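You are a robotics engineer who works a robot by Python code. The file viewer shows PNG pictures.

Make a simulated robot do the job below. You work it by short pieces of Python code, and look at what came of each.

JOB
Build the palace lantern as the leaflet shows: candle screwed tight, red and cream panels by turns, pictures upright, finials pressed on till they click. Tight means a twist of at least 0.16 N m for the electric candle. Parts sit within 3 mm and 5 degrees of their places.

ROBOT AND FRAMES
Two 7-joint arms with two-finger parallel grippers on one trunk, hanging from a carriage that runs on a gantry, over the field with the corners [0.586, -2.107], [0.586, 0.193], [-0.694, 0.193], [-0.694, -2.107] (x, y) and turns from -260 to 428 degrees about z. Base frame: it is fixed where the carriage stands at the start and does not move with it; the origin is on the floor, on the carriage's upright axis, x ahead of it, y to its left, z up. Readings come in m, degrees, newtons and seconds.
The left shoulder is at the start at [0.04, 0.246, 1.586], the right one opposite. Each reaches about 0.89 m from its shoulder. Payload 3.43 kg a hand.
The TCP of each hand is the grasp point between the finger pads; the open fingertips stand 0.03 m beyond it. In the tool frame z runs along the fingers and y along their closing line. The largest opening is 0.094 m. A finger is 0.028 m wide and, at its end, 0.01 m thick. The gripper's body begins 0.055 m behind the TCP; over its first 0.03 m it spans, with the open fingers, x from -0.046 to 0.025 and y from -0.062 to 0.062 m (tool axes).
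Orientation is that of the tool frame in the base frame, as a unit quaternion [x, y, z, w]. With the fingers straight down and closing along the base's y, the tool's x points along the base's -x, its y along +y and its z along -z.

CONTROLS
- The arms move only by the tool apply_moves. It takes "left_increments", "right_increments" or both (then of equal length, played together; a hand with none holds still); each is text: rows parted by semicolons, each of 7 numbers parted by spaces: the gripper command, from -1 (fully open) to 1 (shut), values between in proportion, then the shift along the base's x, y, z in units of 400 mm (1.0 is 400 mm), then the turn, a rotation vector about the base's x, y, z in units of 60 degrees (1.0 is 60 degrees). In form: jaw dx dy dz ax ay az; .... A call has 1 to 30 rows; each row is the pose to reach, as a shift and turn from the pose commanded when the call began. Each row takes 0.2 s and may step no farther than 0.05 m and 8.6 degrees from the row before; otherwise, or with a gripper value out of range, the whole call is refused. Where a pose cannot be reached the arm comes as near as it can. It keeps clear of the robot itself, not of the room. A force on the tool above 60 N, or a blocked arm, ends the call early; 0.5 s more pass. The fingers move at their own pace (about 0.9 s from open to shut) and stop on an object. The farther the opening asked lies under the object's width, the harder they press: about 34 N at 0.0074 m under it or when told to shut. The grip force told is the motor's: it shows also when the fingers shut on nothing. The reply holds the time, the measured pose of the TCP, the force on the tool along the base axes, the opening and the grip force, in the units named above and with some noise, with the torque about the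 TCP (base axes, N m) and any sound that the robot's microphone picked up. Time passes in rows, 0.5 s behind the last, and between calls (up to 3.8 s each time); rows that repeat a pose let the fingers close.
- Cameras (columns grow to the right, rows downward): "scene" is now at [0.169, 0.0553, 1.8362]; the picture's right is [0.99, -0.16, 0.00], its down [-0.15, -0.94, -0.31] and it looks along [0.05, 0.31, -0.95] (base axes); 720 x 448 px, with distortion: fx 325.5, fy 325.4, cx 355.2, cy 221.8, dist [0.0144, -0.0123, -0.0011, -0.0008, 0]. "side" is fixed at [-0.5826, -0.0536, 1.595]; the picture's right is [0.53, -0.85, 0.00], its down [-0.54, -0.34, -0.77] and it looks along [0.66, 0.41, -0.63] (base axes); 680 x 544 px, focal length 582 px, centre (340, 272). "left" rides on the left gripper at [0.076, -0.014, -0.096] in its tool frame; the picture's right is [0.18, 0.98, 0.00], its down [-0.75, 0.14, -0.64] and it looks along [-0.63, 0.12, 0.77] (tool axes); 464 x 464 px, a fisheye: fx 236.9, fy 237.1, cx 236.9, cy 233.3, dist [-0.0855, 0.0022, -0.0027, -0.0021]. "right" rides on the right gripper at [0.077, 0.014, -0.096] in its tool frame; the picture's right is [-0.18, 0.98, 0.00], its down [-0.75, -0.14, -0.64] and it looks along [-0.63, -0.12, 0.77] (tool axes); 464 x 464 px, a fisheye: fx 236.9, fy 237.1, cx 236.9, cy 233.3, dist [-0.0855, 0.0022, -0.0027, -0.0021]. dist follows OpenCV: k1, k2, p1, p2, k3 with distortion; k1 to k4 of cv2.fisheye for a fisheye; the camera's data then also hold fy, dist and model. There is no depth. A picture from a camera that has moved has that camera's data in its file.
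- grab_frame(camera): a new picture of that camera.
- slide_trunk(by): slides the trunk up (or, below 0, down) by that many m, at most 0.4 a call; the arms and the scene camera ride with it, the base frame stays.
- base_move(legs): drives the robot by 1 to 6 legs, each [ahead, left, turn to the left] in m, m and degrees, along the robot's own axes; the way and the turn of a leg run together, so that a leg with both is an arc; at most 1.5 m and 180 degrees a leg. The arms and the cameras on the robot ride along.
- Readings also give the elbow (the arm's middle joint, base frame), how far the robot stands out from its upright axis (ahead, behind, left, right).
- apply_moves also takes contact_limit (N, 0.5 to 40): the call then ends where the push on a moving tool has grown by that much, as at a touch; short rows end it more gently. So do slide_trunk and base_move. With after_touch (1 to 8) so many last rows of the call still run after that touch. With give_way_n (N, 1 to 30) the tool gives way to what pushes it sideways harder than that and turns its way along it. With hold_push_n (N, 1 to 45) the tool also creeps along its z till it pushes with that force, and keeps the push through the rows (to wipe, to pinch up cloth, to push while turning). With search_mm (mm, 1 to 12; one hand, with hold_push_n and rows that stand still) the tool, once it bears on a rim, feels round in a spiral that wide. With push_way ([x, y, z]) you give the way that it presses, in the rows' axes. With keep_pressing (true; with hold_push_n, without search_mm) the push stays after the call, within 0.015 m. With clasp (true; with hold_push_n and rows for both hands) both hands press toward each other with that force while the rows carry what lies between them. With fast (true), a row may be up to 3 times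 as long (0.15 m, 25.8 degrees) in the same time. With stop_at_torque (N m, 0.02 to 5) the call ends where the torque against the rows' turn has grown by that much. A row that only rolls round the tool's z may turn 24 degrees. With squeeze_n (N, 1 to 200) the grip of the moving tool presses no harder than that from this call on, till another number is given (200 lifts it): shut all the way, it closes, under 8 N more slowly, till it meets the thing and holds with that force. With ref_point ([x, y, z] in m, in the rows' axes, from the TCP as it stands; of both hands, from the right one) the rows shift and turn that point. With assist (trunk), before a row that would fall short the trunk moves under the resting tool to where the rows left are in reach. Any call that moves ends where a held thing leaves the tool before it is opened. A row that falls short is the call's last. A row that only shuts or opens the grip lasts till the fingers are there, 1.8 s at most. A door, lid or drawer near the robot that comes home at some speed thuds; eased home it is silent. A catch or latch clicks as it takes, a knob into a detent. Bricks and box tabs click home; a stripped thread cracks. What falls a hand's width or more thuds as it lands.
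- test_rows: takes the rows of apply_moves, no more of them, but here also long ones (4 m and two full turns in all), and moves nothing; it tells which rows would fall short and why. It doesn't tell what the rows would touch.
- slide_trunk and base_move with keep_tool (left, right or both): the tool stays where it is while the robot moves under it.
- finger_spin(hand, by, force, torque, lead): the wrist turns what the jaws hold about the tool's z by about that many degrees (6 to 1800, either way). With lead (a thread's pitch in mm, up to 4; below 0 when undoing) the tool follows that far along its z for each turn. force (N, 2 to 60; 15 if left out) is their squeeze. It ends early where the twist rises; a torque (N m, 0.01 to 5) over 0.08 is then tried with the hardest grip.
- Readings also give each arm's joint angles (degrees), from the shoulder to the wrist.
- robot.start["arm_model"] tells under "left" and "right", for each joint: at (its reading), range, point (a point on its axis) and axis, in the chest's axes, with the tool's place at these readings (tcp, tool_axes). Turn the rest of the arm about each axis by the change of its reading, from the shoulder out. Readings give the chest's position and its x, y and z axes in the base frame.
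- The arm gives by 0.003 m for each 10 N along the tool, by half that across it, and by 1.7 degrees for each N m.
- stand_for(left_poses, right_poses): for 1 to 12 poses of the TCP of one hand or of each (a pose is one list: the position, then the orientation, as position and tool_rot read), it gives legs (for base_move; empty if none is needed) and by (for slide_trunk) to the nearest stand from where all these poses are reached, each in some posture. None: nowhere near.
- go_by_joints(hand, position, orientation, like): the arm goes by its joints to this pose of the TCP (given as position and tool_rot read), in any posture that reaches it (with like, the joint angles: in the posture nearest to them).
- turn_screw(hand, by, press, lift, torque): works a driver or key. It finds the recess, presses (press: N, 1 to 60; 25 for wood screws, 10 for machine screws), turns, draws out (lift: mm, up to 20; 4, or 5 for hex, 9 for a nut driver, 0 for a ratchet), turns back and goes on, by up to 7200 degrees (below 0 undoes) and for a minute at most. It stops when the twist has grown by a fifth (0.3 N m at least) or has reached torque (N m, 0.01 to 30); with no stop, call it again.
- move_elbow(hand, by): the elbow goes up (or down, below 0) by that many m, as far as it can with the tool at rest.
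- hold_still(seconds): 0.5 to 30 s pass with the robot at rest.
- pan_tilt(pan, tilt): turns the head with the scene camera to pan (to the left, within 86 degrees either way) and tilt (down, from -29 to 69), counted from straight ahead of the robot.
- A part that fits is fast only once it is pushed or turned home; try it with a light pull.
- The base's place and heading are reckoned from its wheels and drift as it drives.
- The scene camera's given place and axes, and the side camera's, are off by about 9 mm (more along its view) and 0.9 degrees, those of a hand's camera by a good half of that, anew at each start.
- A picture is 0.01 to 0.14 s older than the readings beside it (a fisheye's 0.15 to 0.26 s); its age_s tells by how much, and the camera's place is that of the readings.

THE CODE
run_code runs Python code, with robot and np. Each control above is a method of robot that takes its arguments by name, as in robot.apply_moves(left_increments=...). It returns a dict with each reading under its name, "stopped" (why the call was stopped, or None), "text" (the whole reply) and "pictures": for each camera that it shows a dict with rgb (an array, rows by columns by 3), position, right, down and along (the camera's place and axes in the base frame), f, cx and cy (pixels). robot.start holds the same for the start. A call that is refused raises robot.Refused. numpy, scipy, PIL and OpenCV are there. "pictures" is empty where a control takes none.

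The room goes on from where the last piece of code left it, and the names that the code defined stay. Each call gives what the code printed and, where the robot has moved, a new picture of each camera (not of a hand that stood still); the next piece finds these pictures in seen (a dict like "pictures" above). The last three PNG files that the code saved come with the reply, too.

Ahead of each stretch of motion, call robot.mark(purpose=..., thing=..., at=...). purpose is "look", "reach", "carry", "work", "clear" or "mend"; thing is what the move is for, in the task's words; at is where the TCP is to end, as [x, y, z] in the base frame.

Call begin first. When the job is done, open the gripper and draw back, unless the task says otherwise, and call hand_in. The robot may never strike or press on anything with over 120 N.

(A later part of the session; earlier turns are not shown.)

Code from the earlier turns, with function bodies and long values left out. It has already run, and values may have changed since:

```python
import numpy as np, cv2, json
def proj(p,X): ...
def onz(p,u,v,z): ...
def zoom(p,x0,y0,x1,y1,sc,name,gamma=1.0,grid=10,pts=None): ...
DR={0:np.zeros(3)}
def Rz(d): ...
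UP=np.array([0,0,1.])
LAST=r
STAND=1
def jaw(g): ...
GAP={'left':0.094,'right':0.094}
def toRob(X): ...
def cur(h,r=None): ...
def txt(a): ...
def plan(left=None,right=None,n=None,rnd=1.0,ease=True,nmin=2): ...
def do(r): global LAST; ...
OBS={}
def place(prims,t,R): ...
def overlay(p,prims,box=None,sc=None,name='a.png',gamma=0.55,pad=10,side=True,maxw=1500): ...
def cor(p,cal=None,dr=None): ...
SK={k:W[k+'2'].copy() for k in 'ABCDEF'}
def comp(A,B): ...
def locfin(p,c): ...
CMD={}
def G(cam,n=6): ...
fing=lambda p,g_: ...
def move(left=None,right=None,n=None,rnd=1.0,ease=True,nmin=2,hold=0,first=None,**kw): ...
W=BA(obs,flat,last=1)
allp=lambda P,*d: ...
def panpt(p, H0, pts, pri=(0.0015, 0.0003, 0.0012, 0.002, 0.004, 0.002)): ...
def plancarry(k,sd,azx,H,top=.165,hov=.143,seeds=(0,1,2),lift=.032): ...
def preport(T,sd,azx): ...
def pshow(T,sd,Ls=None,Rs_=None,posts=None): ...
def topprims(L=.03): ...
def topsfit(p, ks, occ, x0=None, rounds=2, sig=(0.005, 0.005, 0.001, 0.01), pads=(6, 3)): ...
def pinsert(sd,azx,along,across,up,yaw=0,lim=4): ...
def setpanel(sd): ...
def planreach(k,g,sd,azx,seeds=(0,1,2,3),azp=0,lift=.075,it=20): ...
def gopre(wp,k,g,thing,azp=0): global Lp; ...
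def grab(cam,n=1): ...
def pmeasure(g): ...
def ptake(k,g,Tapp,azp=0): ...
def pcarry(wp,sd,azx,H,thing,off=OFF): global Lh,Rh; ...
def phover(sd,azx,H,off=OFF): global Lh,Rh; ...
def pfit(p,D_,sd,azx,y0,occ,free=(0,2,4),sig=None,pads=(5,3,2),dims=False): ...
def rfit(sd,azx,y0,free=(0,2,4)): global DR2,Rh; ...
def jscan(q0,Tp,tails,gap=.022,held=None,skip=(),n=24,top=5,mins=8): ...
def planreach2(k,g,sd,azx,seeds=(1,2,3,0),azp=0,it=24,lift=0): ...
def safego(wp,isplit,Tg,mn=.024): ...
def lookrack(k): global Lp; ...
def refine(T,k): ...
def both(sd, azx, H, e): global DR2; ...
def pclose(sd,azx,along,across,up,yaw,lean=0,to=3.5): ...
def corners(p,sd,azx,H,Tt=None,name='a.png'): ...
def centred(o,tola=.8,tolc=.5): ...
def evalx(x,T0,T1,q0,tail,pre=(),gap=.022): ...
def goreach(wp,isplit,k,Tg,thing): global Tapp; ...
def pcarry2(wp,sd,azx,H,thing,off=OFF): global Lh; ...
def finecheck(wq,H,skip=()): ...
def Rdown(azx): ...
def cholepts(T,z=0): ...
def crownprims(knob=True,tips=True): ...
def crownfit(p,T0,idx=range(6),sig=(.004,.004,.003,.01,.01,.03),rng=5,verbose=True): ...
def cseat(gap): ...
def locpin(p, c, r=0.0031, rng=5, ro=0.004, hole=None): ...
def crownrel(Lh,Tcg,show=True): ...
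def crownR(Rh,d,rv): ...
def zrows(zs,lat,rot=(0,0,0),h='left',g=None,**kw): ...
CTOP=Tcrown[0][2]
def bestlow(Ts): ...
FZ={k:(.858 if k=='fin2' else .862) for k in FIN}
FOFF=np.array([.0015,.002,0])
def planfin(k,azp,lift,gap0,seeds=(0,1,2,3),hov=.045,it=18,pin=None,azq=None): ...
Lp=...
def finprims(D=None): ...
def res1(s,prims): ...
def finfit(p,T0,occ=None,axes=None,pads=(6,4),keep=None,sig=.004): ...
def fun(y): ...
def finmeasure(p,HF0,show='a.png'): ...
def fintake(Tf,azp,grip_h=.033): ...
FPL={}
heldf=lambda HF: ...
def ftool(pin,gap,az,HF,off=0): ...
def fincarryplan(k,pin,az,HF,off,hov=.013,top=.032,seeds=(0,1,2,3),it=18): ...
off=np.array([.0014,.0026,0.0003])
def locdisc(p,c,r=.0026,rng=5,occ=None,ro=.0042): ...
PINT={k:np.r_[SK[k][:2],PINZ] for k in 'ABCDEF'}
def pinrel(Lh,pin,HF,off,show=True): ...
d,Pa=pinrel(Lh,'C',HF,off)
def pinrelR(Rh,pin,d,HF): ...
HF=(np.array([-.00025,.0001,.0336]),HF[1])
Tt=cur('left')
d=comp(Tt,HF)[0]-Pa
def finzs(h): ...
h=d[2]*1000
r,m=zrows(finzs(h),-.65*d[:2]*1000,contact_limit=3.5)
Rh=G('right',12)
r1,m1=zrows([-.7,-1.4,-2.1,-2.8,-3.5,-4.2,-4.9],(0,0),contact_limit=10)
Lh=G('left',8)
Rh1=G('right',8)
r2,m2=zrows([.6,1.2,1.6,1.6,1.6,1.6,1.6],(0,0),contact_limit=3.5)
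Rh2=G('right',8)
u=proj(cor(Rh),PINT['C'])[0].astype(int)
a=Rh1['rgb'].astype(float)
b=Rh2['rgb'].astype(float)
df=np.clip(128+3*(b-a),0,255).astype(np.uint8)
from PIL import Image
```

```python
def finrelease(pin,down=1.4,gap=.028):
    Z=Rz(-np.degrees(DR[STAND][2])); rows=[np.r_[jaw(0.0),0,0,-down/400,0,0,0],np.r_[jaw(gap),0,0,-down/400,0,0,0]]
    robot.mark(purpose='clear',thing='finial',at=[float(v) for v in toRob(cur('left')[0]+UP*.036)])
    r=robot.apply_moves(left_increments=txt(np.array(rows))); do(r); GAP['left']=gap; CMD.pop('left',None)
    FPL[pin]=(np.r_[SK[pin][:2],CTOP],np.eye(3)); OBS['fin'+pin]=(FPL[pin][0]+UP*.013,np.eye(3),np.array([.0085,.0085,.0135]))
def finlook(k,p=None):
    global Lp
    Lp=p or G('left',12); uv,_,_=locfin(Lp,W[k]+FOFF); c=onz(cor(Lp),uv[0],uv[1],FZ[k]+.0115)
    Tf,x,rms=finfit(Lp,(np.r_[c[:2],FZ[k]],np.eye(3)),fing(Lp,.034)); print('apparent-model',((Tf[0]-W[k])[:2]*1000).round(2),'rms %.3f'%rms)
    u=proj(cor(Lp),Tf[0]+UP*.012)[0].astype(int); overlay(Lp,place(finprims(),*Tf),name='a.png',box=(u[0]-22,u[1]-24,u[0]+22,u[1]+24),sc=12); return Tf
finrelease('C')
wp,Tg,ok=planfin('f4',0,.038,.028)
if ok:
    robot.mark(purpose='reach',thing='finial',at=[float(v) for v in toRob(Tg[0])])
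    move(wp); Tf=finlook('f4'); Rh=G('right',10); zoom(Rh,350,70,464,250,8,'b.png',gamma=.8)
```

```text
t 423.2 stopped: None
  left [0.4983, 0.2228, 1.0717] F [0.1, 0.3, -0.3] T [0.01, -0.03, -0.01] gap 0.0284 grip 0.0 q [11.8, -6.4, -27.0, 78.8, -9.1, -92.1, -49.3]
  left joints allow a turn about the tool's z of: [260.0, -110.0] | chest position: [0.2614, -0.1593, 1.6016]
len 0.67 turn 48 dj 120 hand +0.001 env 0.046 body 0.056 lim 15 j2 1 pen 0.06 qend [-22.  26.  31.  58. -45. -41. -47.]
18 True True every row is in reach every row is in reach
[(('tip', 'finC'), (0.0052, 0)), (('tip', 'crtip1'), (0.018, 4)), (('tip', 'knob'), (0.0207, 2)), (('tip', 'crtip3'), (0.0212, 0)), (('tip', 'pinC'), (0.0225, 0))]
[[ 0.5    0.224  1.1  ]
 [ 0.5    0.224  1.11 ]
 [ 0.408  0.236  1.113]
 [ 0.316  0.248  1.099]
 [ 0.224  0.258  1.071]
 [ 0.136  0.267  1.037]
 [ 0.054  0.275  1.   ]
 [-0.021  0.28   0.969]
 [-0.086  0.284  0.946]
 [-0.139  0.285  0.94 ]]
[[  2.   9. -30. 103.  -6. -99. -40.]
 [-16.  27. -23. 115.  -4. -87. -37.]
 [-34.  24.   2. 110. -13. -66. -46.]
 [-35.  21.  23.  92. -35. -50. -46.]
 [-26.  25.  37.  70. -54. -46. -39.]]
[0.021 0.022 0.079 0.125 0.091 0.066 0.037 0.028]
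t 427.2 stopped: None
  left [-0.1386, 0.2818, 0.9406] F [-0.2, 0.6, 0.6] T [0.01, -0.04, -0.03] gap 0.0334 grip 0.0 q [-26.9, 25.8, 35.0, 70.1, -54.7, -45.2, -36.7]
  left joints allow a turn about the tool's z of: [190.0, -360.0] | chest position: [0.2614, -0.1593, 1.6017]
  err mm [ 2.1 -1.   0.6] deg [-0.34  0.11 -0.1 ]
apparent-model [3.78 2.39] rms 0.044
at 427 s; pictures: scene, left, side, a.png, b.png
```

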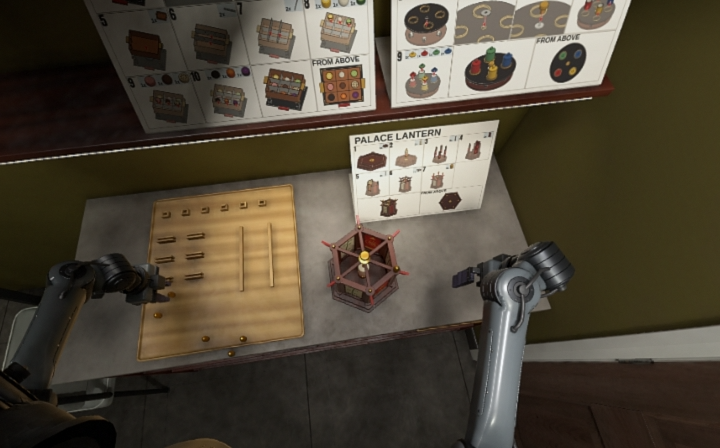

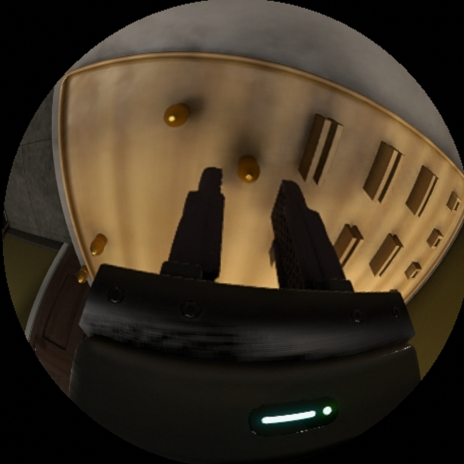

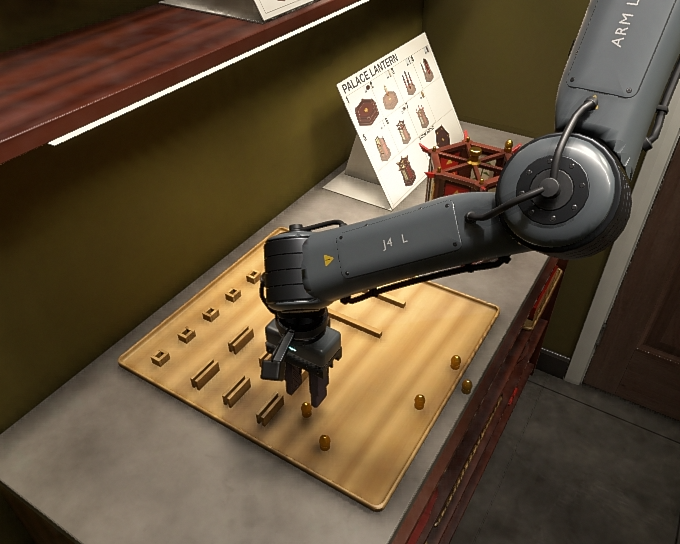

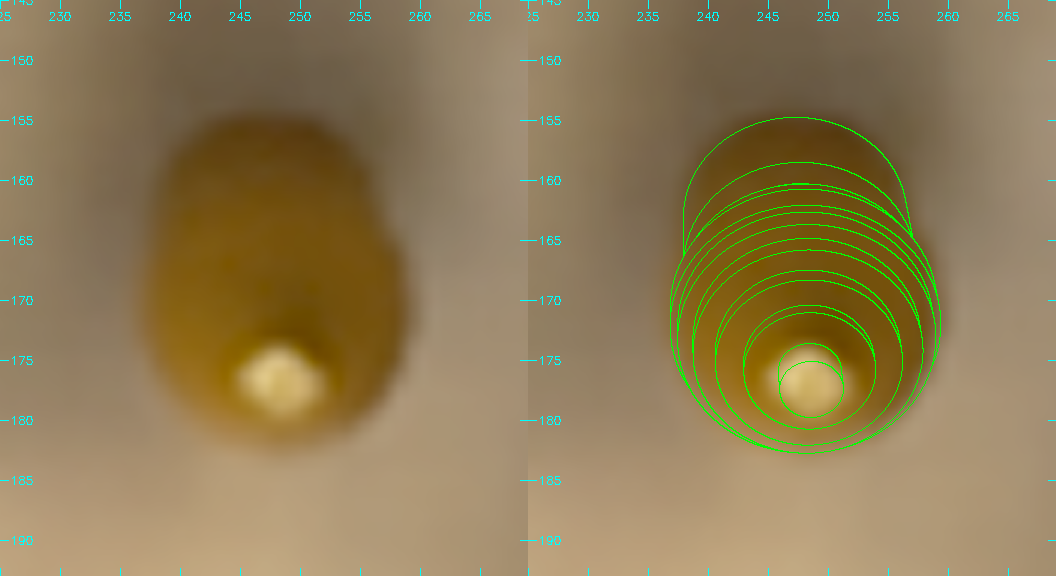

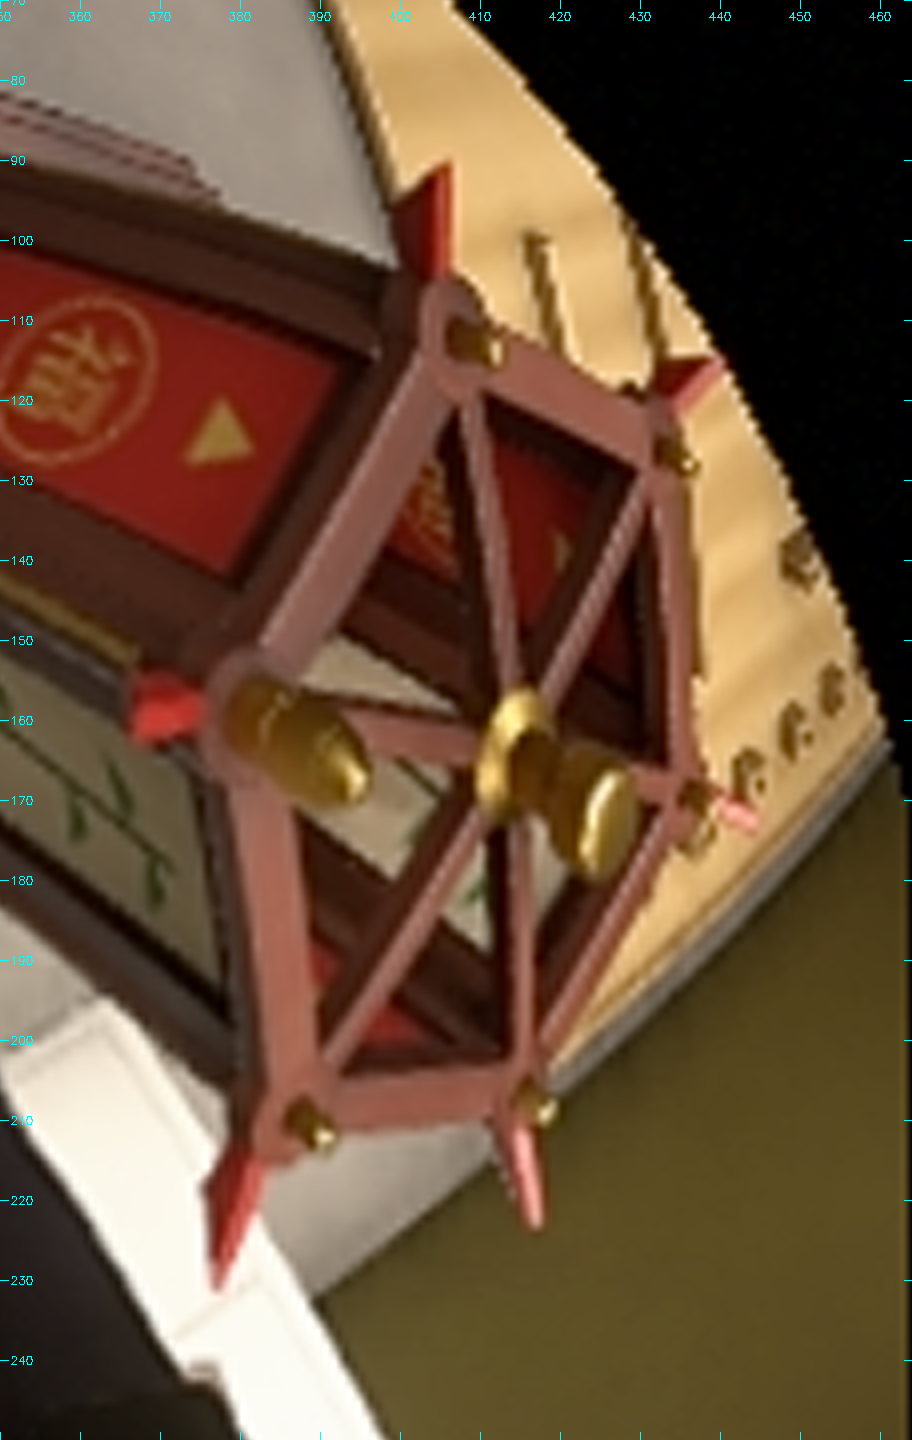

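```python
def fixHF(HF): z=(HF[0][2]+.033)/2; return (np.array([HF[0][0]+.55*(HF[0][2]-z)-.0003,.0001,z]),HF[1])
def fincarry(wp,pin,az,HF,off):
    global Lh,Rh
    robot.mark(purpose='carry',thing='finial',at=[float(v) for v in toRob(ftool(pin,-.011,az,HF,off)[0])])
    move(wp,nmin=len(plan(left=wp)[1]['left'])+2); Lh=G('left',12); Rh=G('right',12); d,Pa=pinrel(Lh,pin,HF,off); pinrelR(Rh,pin,d,HF); return d,Pa
HF,Lg=fintake(Tf,0); import shutil; shutil.copy('a.png','c.png'); HF=fixHF(HF); print(HF[0])
off=np.array([.0012,.0026,0.0002])
if .013<LAST['left_finger_gap']<.018:
    wp,ok=fincarryplan('f4','B',30,HF,off)
    if ok: d,Pa=fincarry(wp,'B',30,HF,off)
```

```text
t 428.8 stopped: None
  left [-0.1408, 0.2832, 0.8952] F [0.1, 0.0, 0.1] T [0.0, -0.04, -0.02] gap 0.0306 grip 0.1 q [-22.5, 26.8, 29.2, 59.0, -45.6, -39.8, -43.5]
  left joints allow a turn about the tool's z of: [200.0, -360.0] | chest position: [0.2614, -0.1593, 1.6017]
  err mm [-1.9 -0.2  0.3] deg [0.   0.11 0.36]
t 429.6 stopped: None
  left [-0.1408, 0.2831, 0.8951] F [-1.0, -0.6, -0.8] T [-0.02, 0.01, -0.01] gap 0.0153 grip 34.1 q [-22.4, 26.8, 29.2, 59.0, -45.6, -39.8, -43.5]
  left joints allow a turn about the tool's z of: [200.0, -360.0] | chest position: [0.2614, -0.1593, 1.6017]
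finial in tool [ 1.29  1.08 33.1 ] rms 0.029
[0.001  0.0001 0.0331]
len 0.68 turn 37 dj 96 hand +0.000 env 0.063 body 0.037 lim 15 j2 -8 pen 0.32 qend [ 21.  -6. -18.  66. -16. -88.   8.]
18 True True every row is in reach every row is in reach
[(('tip', 'crtip4'), (0.0138, 17)), (('held', 'pinB'), (0.0139, 17)), (('held', 'crtip4'), (0.014, 17)), (('tip', 'crtip0'), (0.0155, 10)), (('tip', 'pinB'), (0.0171, 17)), (('held', 'crtip0'), (0.0195, 11))]
[[-0.138  0.285  0.917]
 [-0.138  0.285  0.925]
 [-0.065  0.284  0.93 ]
 [ 0.014  0.287  0.955]
 [ 0.098  0.293  0.993]
 [ 0.184  0.3    1.037]
 [ 0.27   0.306  1.078]
 [ 0.353  0.311  1.109]
 [ 0.431  0.313  1.123]
 [ 0.501  0.309  1.112]
 [ 0.501  0.309  1.093]]
[[-26.  19.  28.  80. -44. -55. -30.]
 [-23.  10.  19.  98. -37. -71. -19.]
 [-13.   5.   5. 106. -31. -87. -11.]
 [  3.   0.  -8.  99. -24. -96.  -1.]
 [ 20.  -8. -16.  74. -16. -96.   8.]]
[0.025 0.058 0.09  0.089 0.034 0.028 0.033 0.031]
t 433.9 stopped: None
  left [0.4987, 0.3086, 1.0936] F [-0.2, -1.0, 0.4] T [0.02, 0.01, 0.02] gap 0.0153 grip 33.9 q [21.0, -7.5, -16.5, 70.2, -14.4, -92.8, 6.5]
  left joints allow a turn about the tool's z of: [310.0, -140.0] | chest position: [0.2614, -0.1593, 1.6021]
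  err mm [-0.7  0.2  0.4] deg [-0.31  0.27  0.03]
{'A': ([364.4, 149.5], np.float64(-0.53)), 'B': ([247.6, 180.5], np.float64(-0.56))}
lantern shift [0.38 2.73 0.15] yaw 0.16 res [ 0.03  0.12 -0.05 -0.1 ]
pin apparent-model [0.29 3.01 0.15] | finial foot - pin top: world [ 0.05 -0.4  13.43] tool xy [ 0.25 -0.41]
at 434 s; pictures: scene, left, side, c.png, a.png, b.png
```

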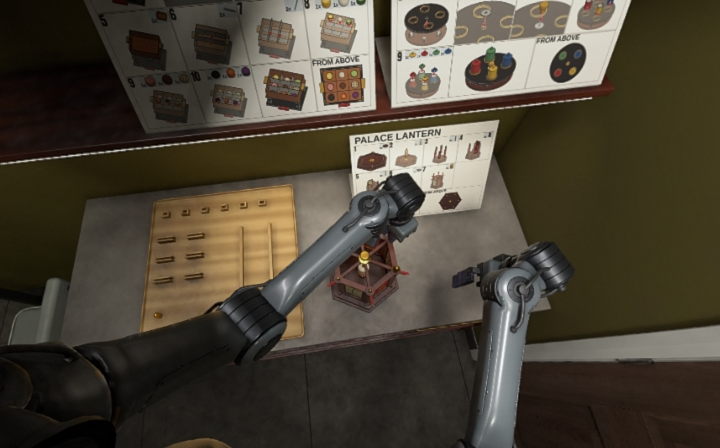

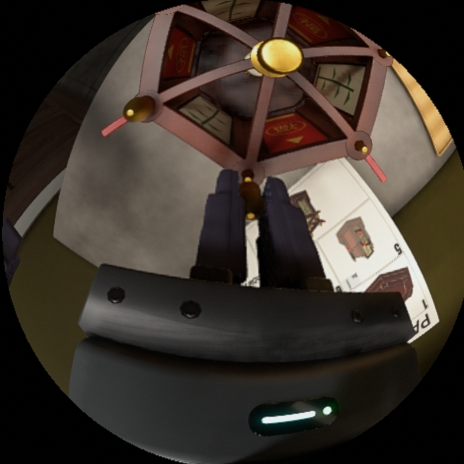

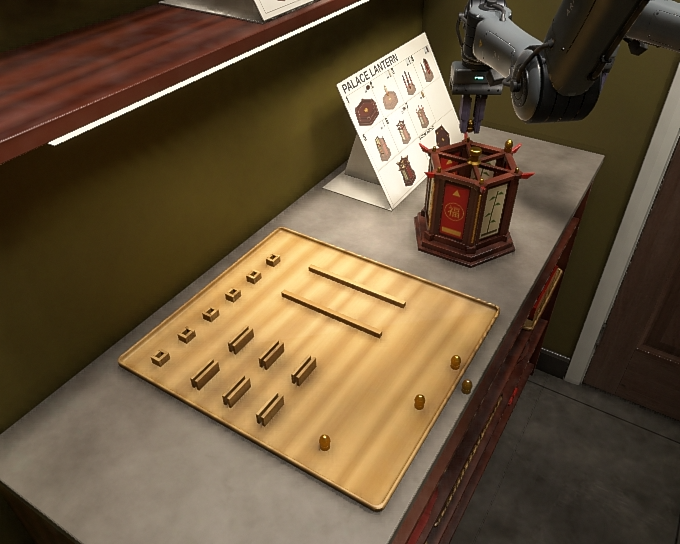

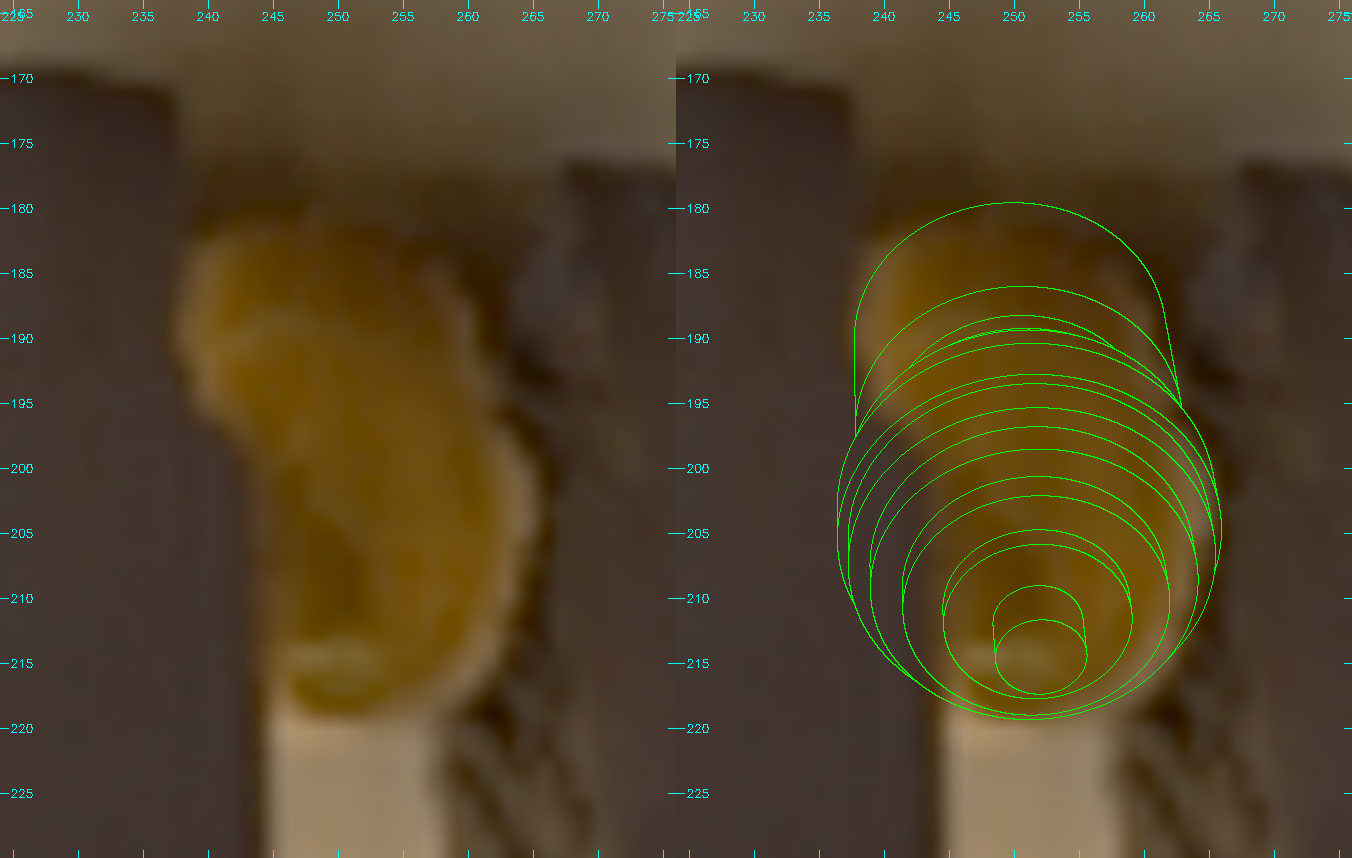

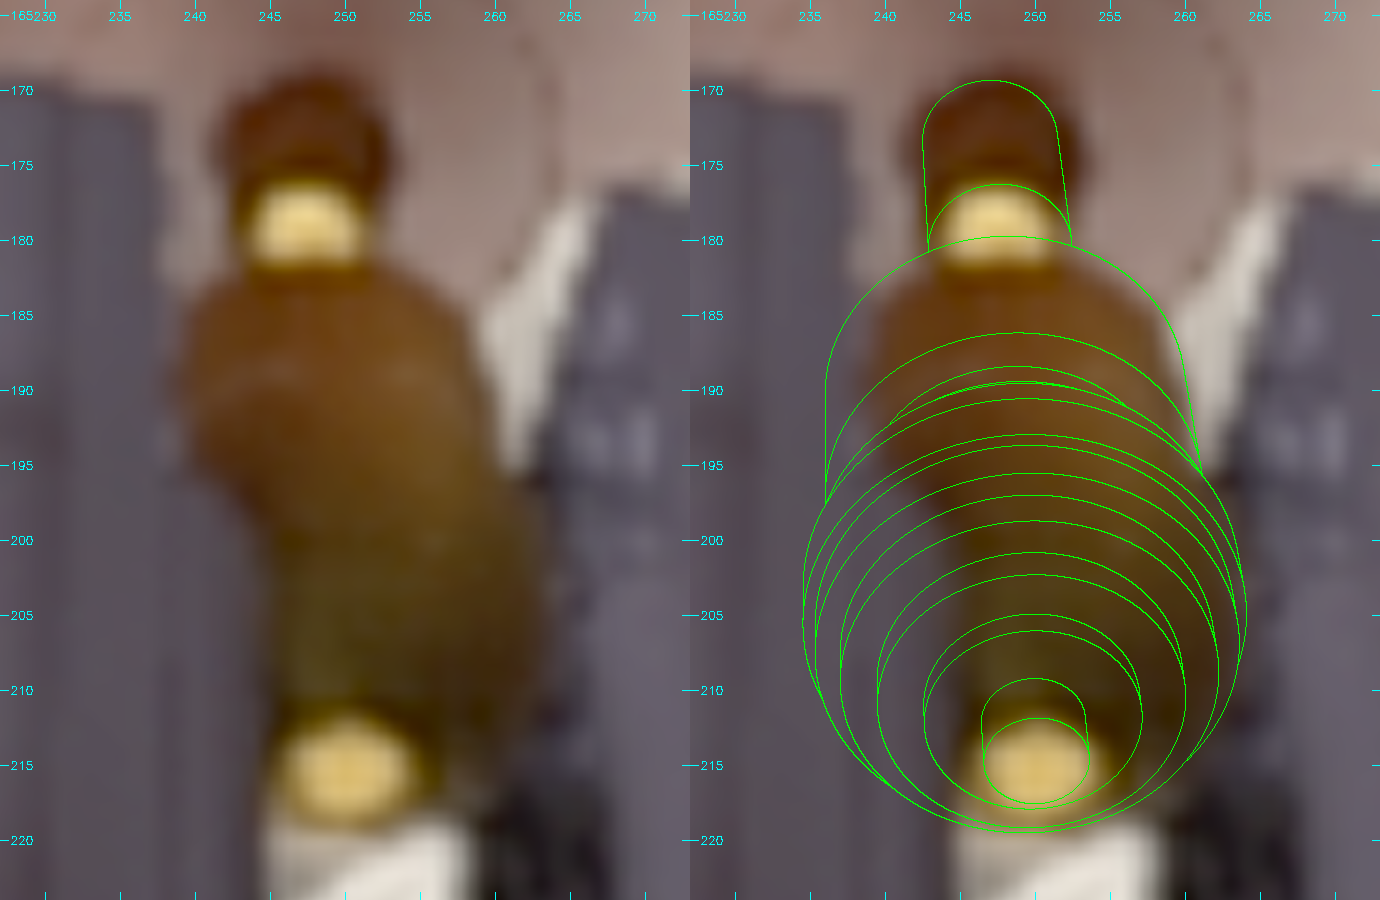

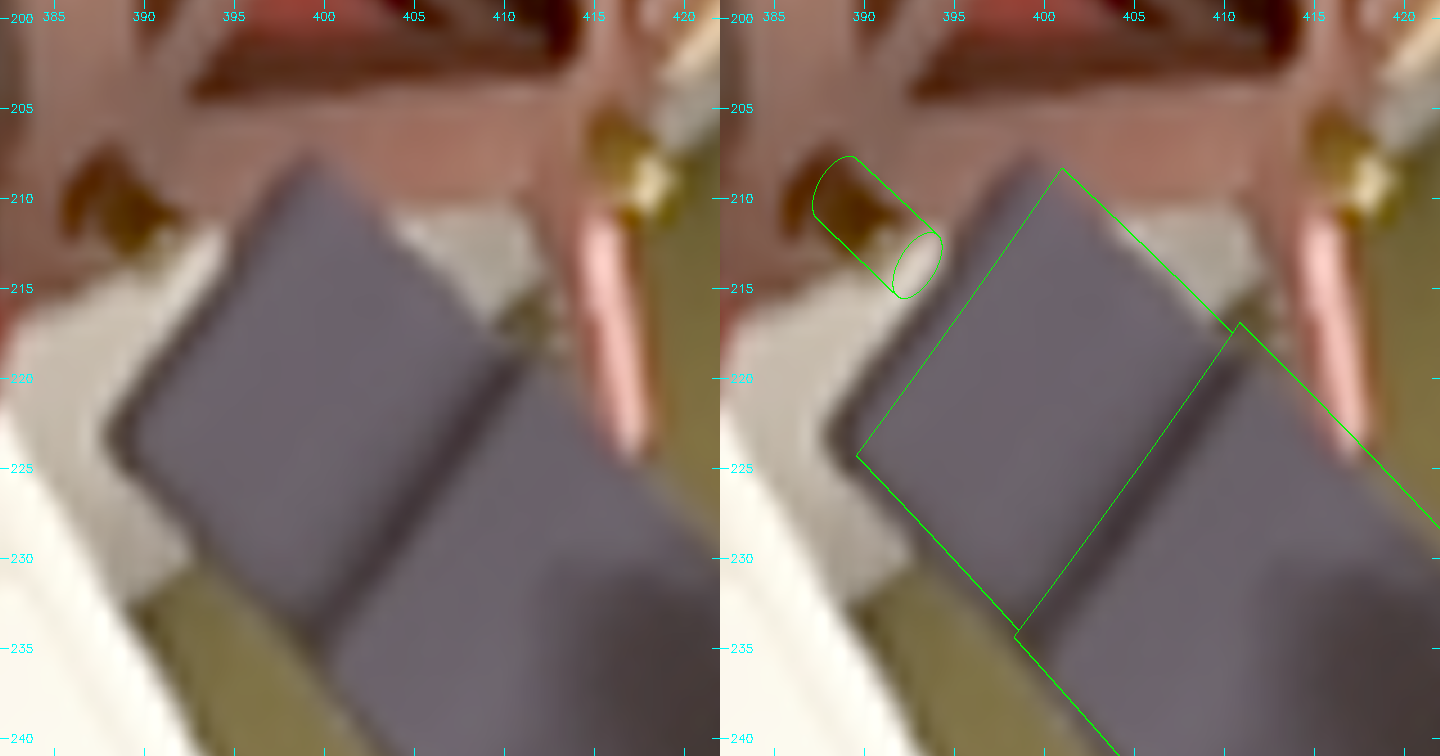

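```python
def heard(r): return [l for l in r['text'].split('\n') if l.startswith('heard')]
def finpress(pin,az,HF,Pa,off,k=.65):
    global Lh,Rh
    d=comp(cur('left'),HF)[0]-Pa; print('offset',(d*1000).round(2)); h=d[2]*1000
    robot.mark(purpose='work',thing='finial',at=[float(v) for v in toRob(ftool(pin,-.011,az,HF,off)[0])])
    r,m=zrows(finzs(h),-k*d[:2]*1000,contact_limit=3.5); dep=-m[2]-h; snd=heard(r); print('below pin top %.1f'%dep,snd)
    if dep<5: return False
    return finhome(snd)
def finhome(snd=()):
    r1,m1=zrows([-.7,-1.4,-2.1,-2.8,-3.5,-4.2,-4.9,-5.6],(0,0),contact_limit=10); snd=list(snd)+heard(r1); print(snd)
    if not snd: return False
    r2,m2=zrows([.7,1.4,1.6,1.6,1.6,1.6],(0,0),contact_limit=3.5); f=r2.get('left_mean force',r2['left_contact_force']); print('pull',f); return f[2]<-.7
HF=(np.array([.00055,.0001,.0331]),HF[1])
ok=finpress('B',30,HF,Pa,off); print(ok)
```

```text
offset [ 0.46 -0.17 13.38]
t 438.4 stopped: stopped in row 20 (left hand): the force on the tool changed by as much as was asked; the commanded pose now lies on the row's line, as far along as the tool got
  left [0.4991, 0.3092, 1.0702] F [0.9, -0.8, 0.0] T [0.0, -0.04, -0.02] gap 0.0153 grip 33.7 q [21.5, -7.0, -17.5, 66.1, -13.9, -88.9, 6.6]
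  left joints allow a turn about the tool's z of: [310.0, -100.0] | chest position: [0.2614, -0.1593, 1.602] | heard: snap
  moved mm [  0.4   0.6 -23.4]
below pin top 10.0 ['heard: snap']
t 440.6 stopped: stopped in row 8 (left hand): the force on the tool changed by as much as was asked; the commanded pose now lies on the row's line, as far along as the tool got
  left [0.4992, 0.3094, 1.0702] F [0.2, 0.1, 0.4] T [0.05, -0.05, -0.02] gap 0.0153 grip 33.9 q [21.5, -7.0, -17.4, 66.1, -13.9, -88.9, 6.6]
  left joints allow a turn about the tool's z of: [310.0, -100.0] | chest position: [0.2614, -0.1593, 1.602]
  moved mm [0.1 0.2 0. ]
['heard: snap']
t 441.9 stopped: None
  left [0.4993, 0.3072, 1.0712] F [0.0, 0.3, -1.1] T [0.01, 0.0, -0.01] gap 0.0153 grip 34.6 q [21.4, -7.0, -17.4, 66.3, -13.9, -89.1, 6.6]
  left joints allow a turn about the tool's z of: [310.0, -100.0] | chest position: [0.2613, -0.1594, 1.6021]
  moved mm [ 0.1 -2.2  1. ]
pull [0.02, 0.17, -1.2]
True
at 442 s; pictures: scene, left, side
```

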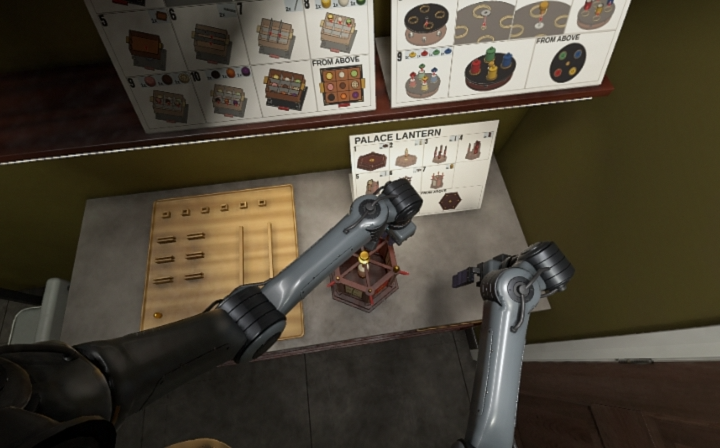

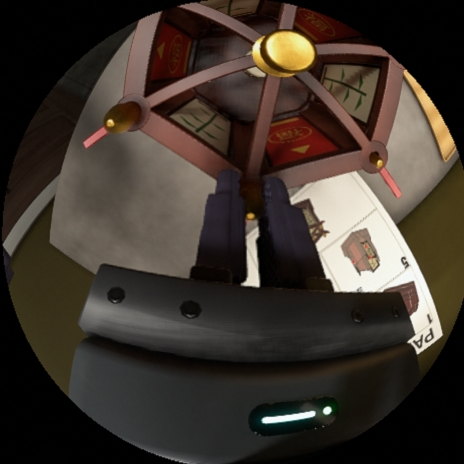

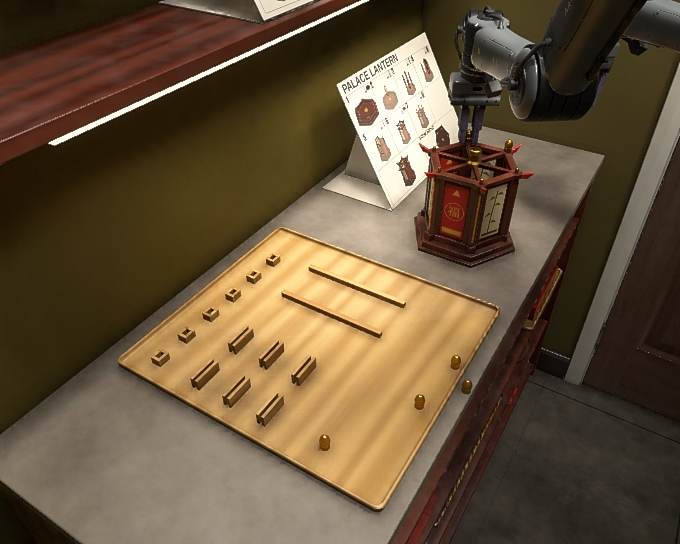

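```python
finrelease('B')
wp,Tg,ok=planfin('f5',30,.038,.028)
if ok:
    robot.mark(purpose='reach',thing='finial',at=[float(v) for v in toRob(Tg[0])])
    move(wp); Tf=finlook('f5')
```

```text
t 442.9 stopped: None
  left [0.4995, 0.3072, 1.0709] F [0.2, 0.7, 0.0] T [0.03, -0.01, 0.0] gap 0.0282 grip 0.1 q [21.4, -7.0, -17.5, 66.3, -13.9, -89.0, 6.6]
  left joints allow a turn about the tool's z of: [310.0, -100.0] | chest position: [0.2614, -0.1593, 1.6021]
len 0.74 turn 36 dj 98 hand +0.001 env 0.056 body 0.062 lim 18 j2 -1 pen 0.11 qend [-29.  21.  38.  62. -45. -39. -22.]
19 True True every row is in reach every row is in reach
[(('tip', 'finB'), (0.0048, 0)), (('tip', 'crtip0'), (0.0167, 4)), (('tip', 'crtip4'), (0.0198, 0)), (('finger', 'crtip0'), (0.0214, 5)), (('tip', 'pinB'), (0.0219, 0))]
[[ 0.502  0.308  1.099]
 [ 0.502  0.308  1.109]
 [ 0.409  0.348  1.108]
 [ 0.315  0.364  1.089]
 [ 0.221  0.361  1.056]
 [ 0.129  0.344  1.018]
 [ 0.042  0.318  0.98 ]
 [-0.039  0.287  0.95 ]
 [-0.111  0.256  0.935]
 [-0.173  0.23   0.94 ]]
[[ 13.   6. -19.  87. -18. -97.   6.]
 [ -5.  18.  -8.  99. -21. -85.   2.]
 [-22.  15.  16.  97. -32. -68.  -6.]
 [-27.  15.  34.  83. -47. -53. -11.]
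 [-33.  20.  43.  73. -54. -44. -15.]]
[0.029 0.018 0.047 0.109 0.074 0.041 0.044 0.027]
t 447.0 stopped: None
  left [-0.1738, 0.2284, 0.9378] F [-0.1, 0.1, -0.4] T [0.01, 0.02, 0.02] gap 0.0346 grip 0.1 q [-33.8, 20.9, 41.3, 73.0, -53.1, -42.5, -13.4]
  left joints allow a turn about the tool's z of: [220.0, -360.0] | chest position: [0.2593, -0.1604, 1.6011]
  err mm [ 1.   0.8 -2.2] deg [ 0.14 -0.08  0.03]
apparent-model [-0.4   1.48] rms 0.044
at 447 s; pictures: scene, left, side, a.png
```

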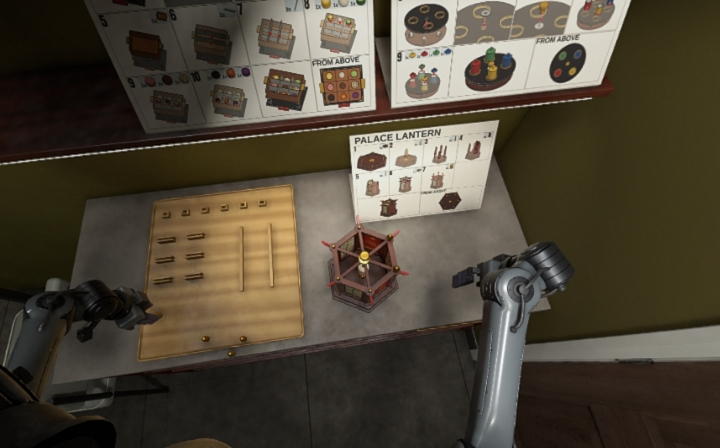

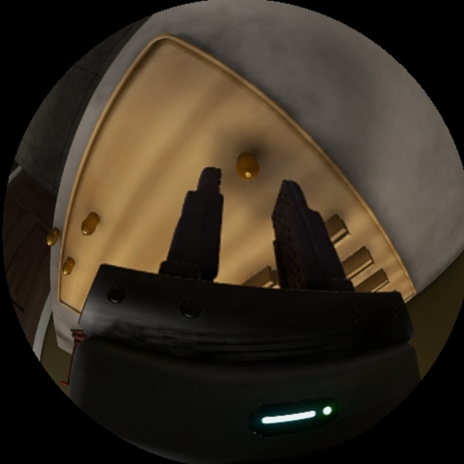

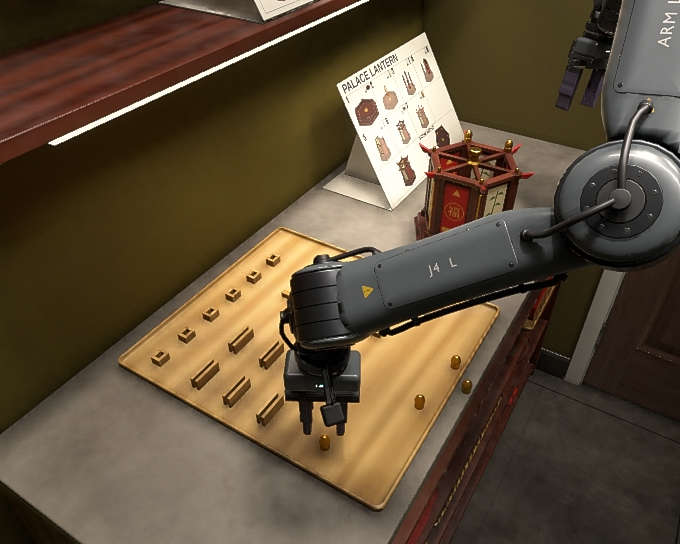

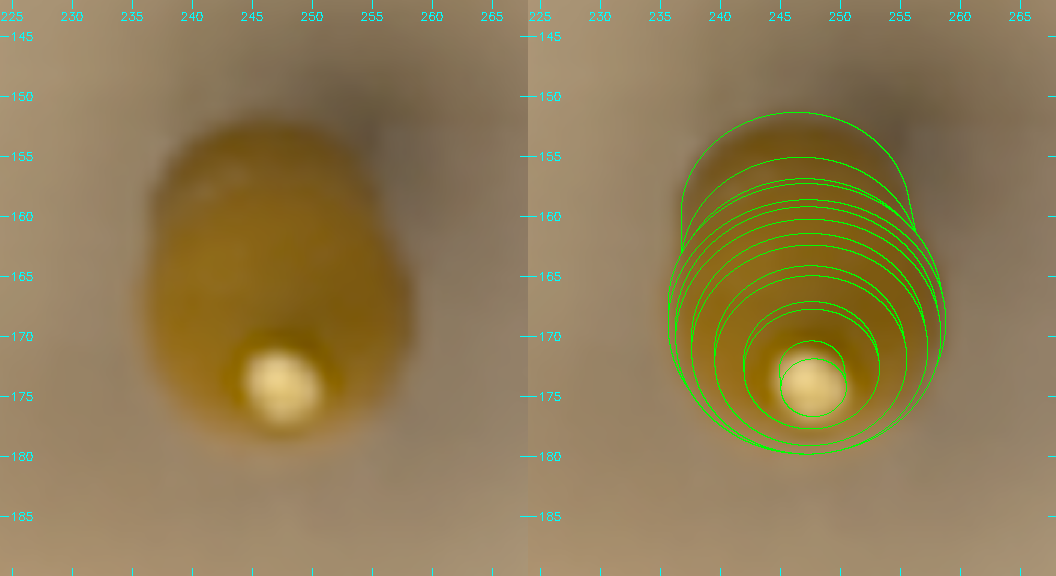

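```python
def fixHF(HF): z=(HF[0][2]+.033)/2; return (np.array([HF[0][0]+.55*(HF[0][2]-z)-.0006,.0001,z]),HF[1])
def fincarry(wp,pin,az,HF,off):
    global Lh,Rh
    robot.mark(purpose='carry',thing='finial',at=[float(v) for v in toRob(ftool(pin,-.011,az,HF,off)[0])])
    move(wp,nmin=len(plan(left=wp)[1]['left'])+2); Lh=G('left',12); return pinrel(Lh,pin,HF,off)
HF,Lg=fintake(Tf,30); shutil.copy('a.png','c.png'); HF=fixHF(HF); print(HF[0])
if .013<LAST['left_finger_gap']<.018:
    wp,ok=fincarryplan('f5','A',70,HF,off)
    if ok: d,Pa=fincarry(wp,'A',70,HF,off)
```

```text
t 448.3 stopped: None
  left [-0.1777, 0.2282, 0.8969] F [-0.2, -0.7, -0.1] T [-0.02, -0.02, -0.01] gap 0.0261 grip 0.1 q [-29.7, 22.6, 36.4, 62.1, -45.5, -37.9, -19.9]
  left joints allow a turn about the tool's z of: [220.0, -360.0] | chest position: [0.2593, -0.1604, 1.6011]
  err mm [-0.8  1.3  1.3] deg [ 0.03 -0.11 -0.19]
t 449.3 stopped: None
  left [-0.1777, 0.2283, 0.897] F [0.3, 0.4, -0.7] T [-0.02, -0.03, 0.0] gap 0.0155 grip 34.1 q [-29.7, 22.6, 36.4, 62.2, -45.5, -37.9, -19.9]
  left joints allow a turn about the tool's z of: [220.0, -360.0] | chest position: [0.2592, -0.1604, 1.6011]
finial in tool [ 1.37  0.06 35.  ] rms 0.035
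[0.0013 0.0001 0.034 ]
len 0.67 turn 58 dj 116 hand +0.005 env 0.036 body 0.042 lim 17 j2 -5 pen 0.25 qend [ 18.  -5. -16.  71.  36. -90.  -5.]
17 True True every row is in reach every row is in reach
[(('held', 'pinA'), (0.0139, 16)), (('held', 'crtip5'), (0.0141, 16)), (('tip', 'crtip5'), (0.0142, 16)), (('tip', 'pinA'), (0.0181, 16)), (('held', 'tray'), (0.0216, 0)), (('held', 'crown4'), (0.0242, 16))]
[[-0.175  0.23   0.918]
 [-0.175  0.23   0.926]
 [-0.099  0.237  0.924]
 [-0.022  0.26   0.934]
 [ 0.054  0.292  0.955]
 [ 0.13   0.325  0.983]
 [ 0.205  0.355  1.016]
 [ 0.28   0.373  1.05 ]
 [ 0.354  0.375  1.084]
 [ 0.427  0.352  1.113]
 [ 0.427  0.352  1.094]]
[[-34.  11.  34.  84. -36. -44. -13.]
 [-30.   6.  18.  95.  -8. -52. -15.]
 [-17.  10.  -3.  97.  19. -66. -16.]
 [  3.  10. -19.  90.  33. -83. -11.]
 [ 19.  -2. -21.  79.  37. -98.  -3.]]
[0.027 0.038 0.047 0.076 0.036 0.033 0.038 0.031]
t 453.5 stopped: None
  left [0.4248, 0.3503, 1.0943] F [0.6, -0.7, -1.1] T [-0.02, 0.01, 0.01] gap 0.0155 grip 33.8 q [17.5, -2.9, -18.7, 76.6, 32.9, -94.8, -0.2]
  left joints allow a turn about the tool's z of: [270.0, -220.0] | chest position: [0.2593, -0.1604, 1.6007]
  err mm [-0.2 -0.8  0.1] deg [ 0.25  0.04 -0.14]
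{'A': ([246.5, 178.5], np.float64(-0.53)), 'F': ([350.5, 109.2], np.float64(-0.55))}
lantern shift [1.51 1.38 0.24] yaw 0.10 res [-0.02 -0.07  0.02  0.09]
pin apparent-model [1.35 1.43 0.24] | finial foot - pin top: world [-0.33  0.54 13.09] tool xy [-0.45  0.53]
at 454 s; pictures: scene, left, side, c.png, a.png
```

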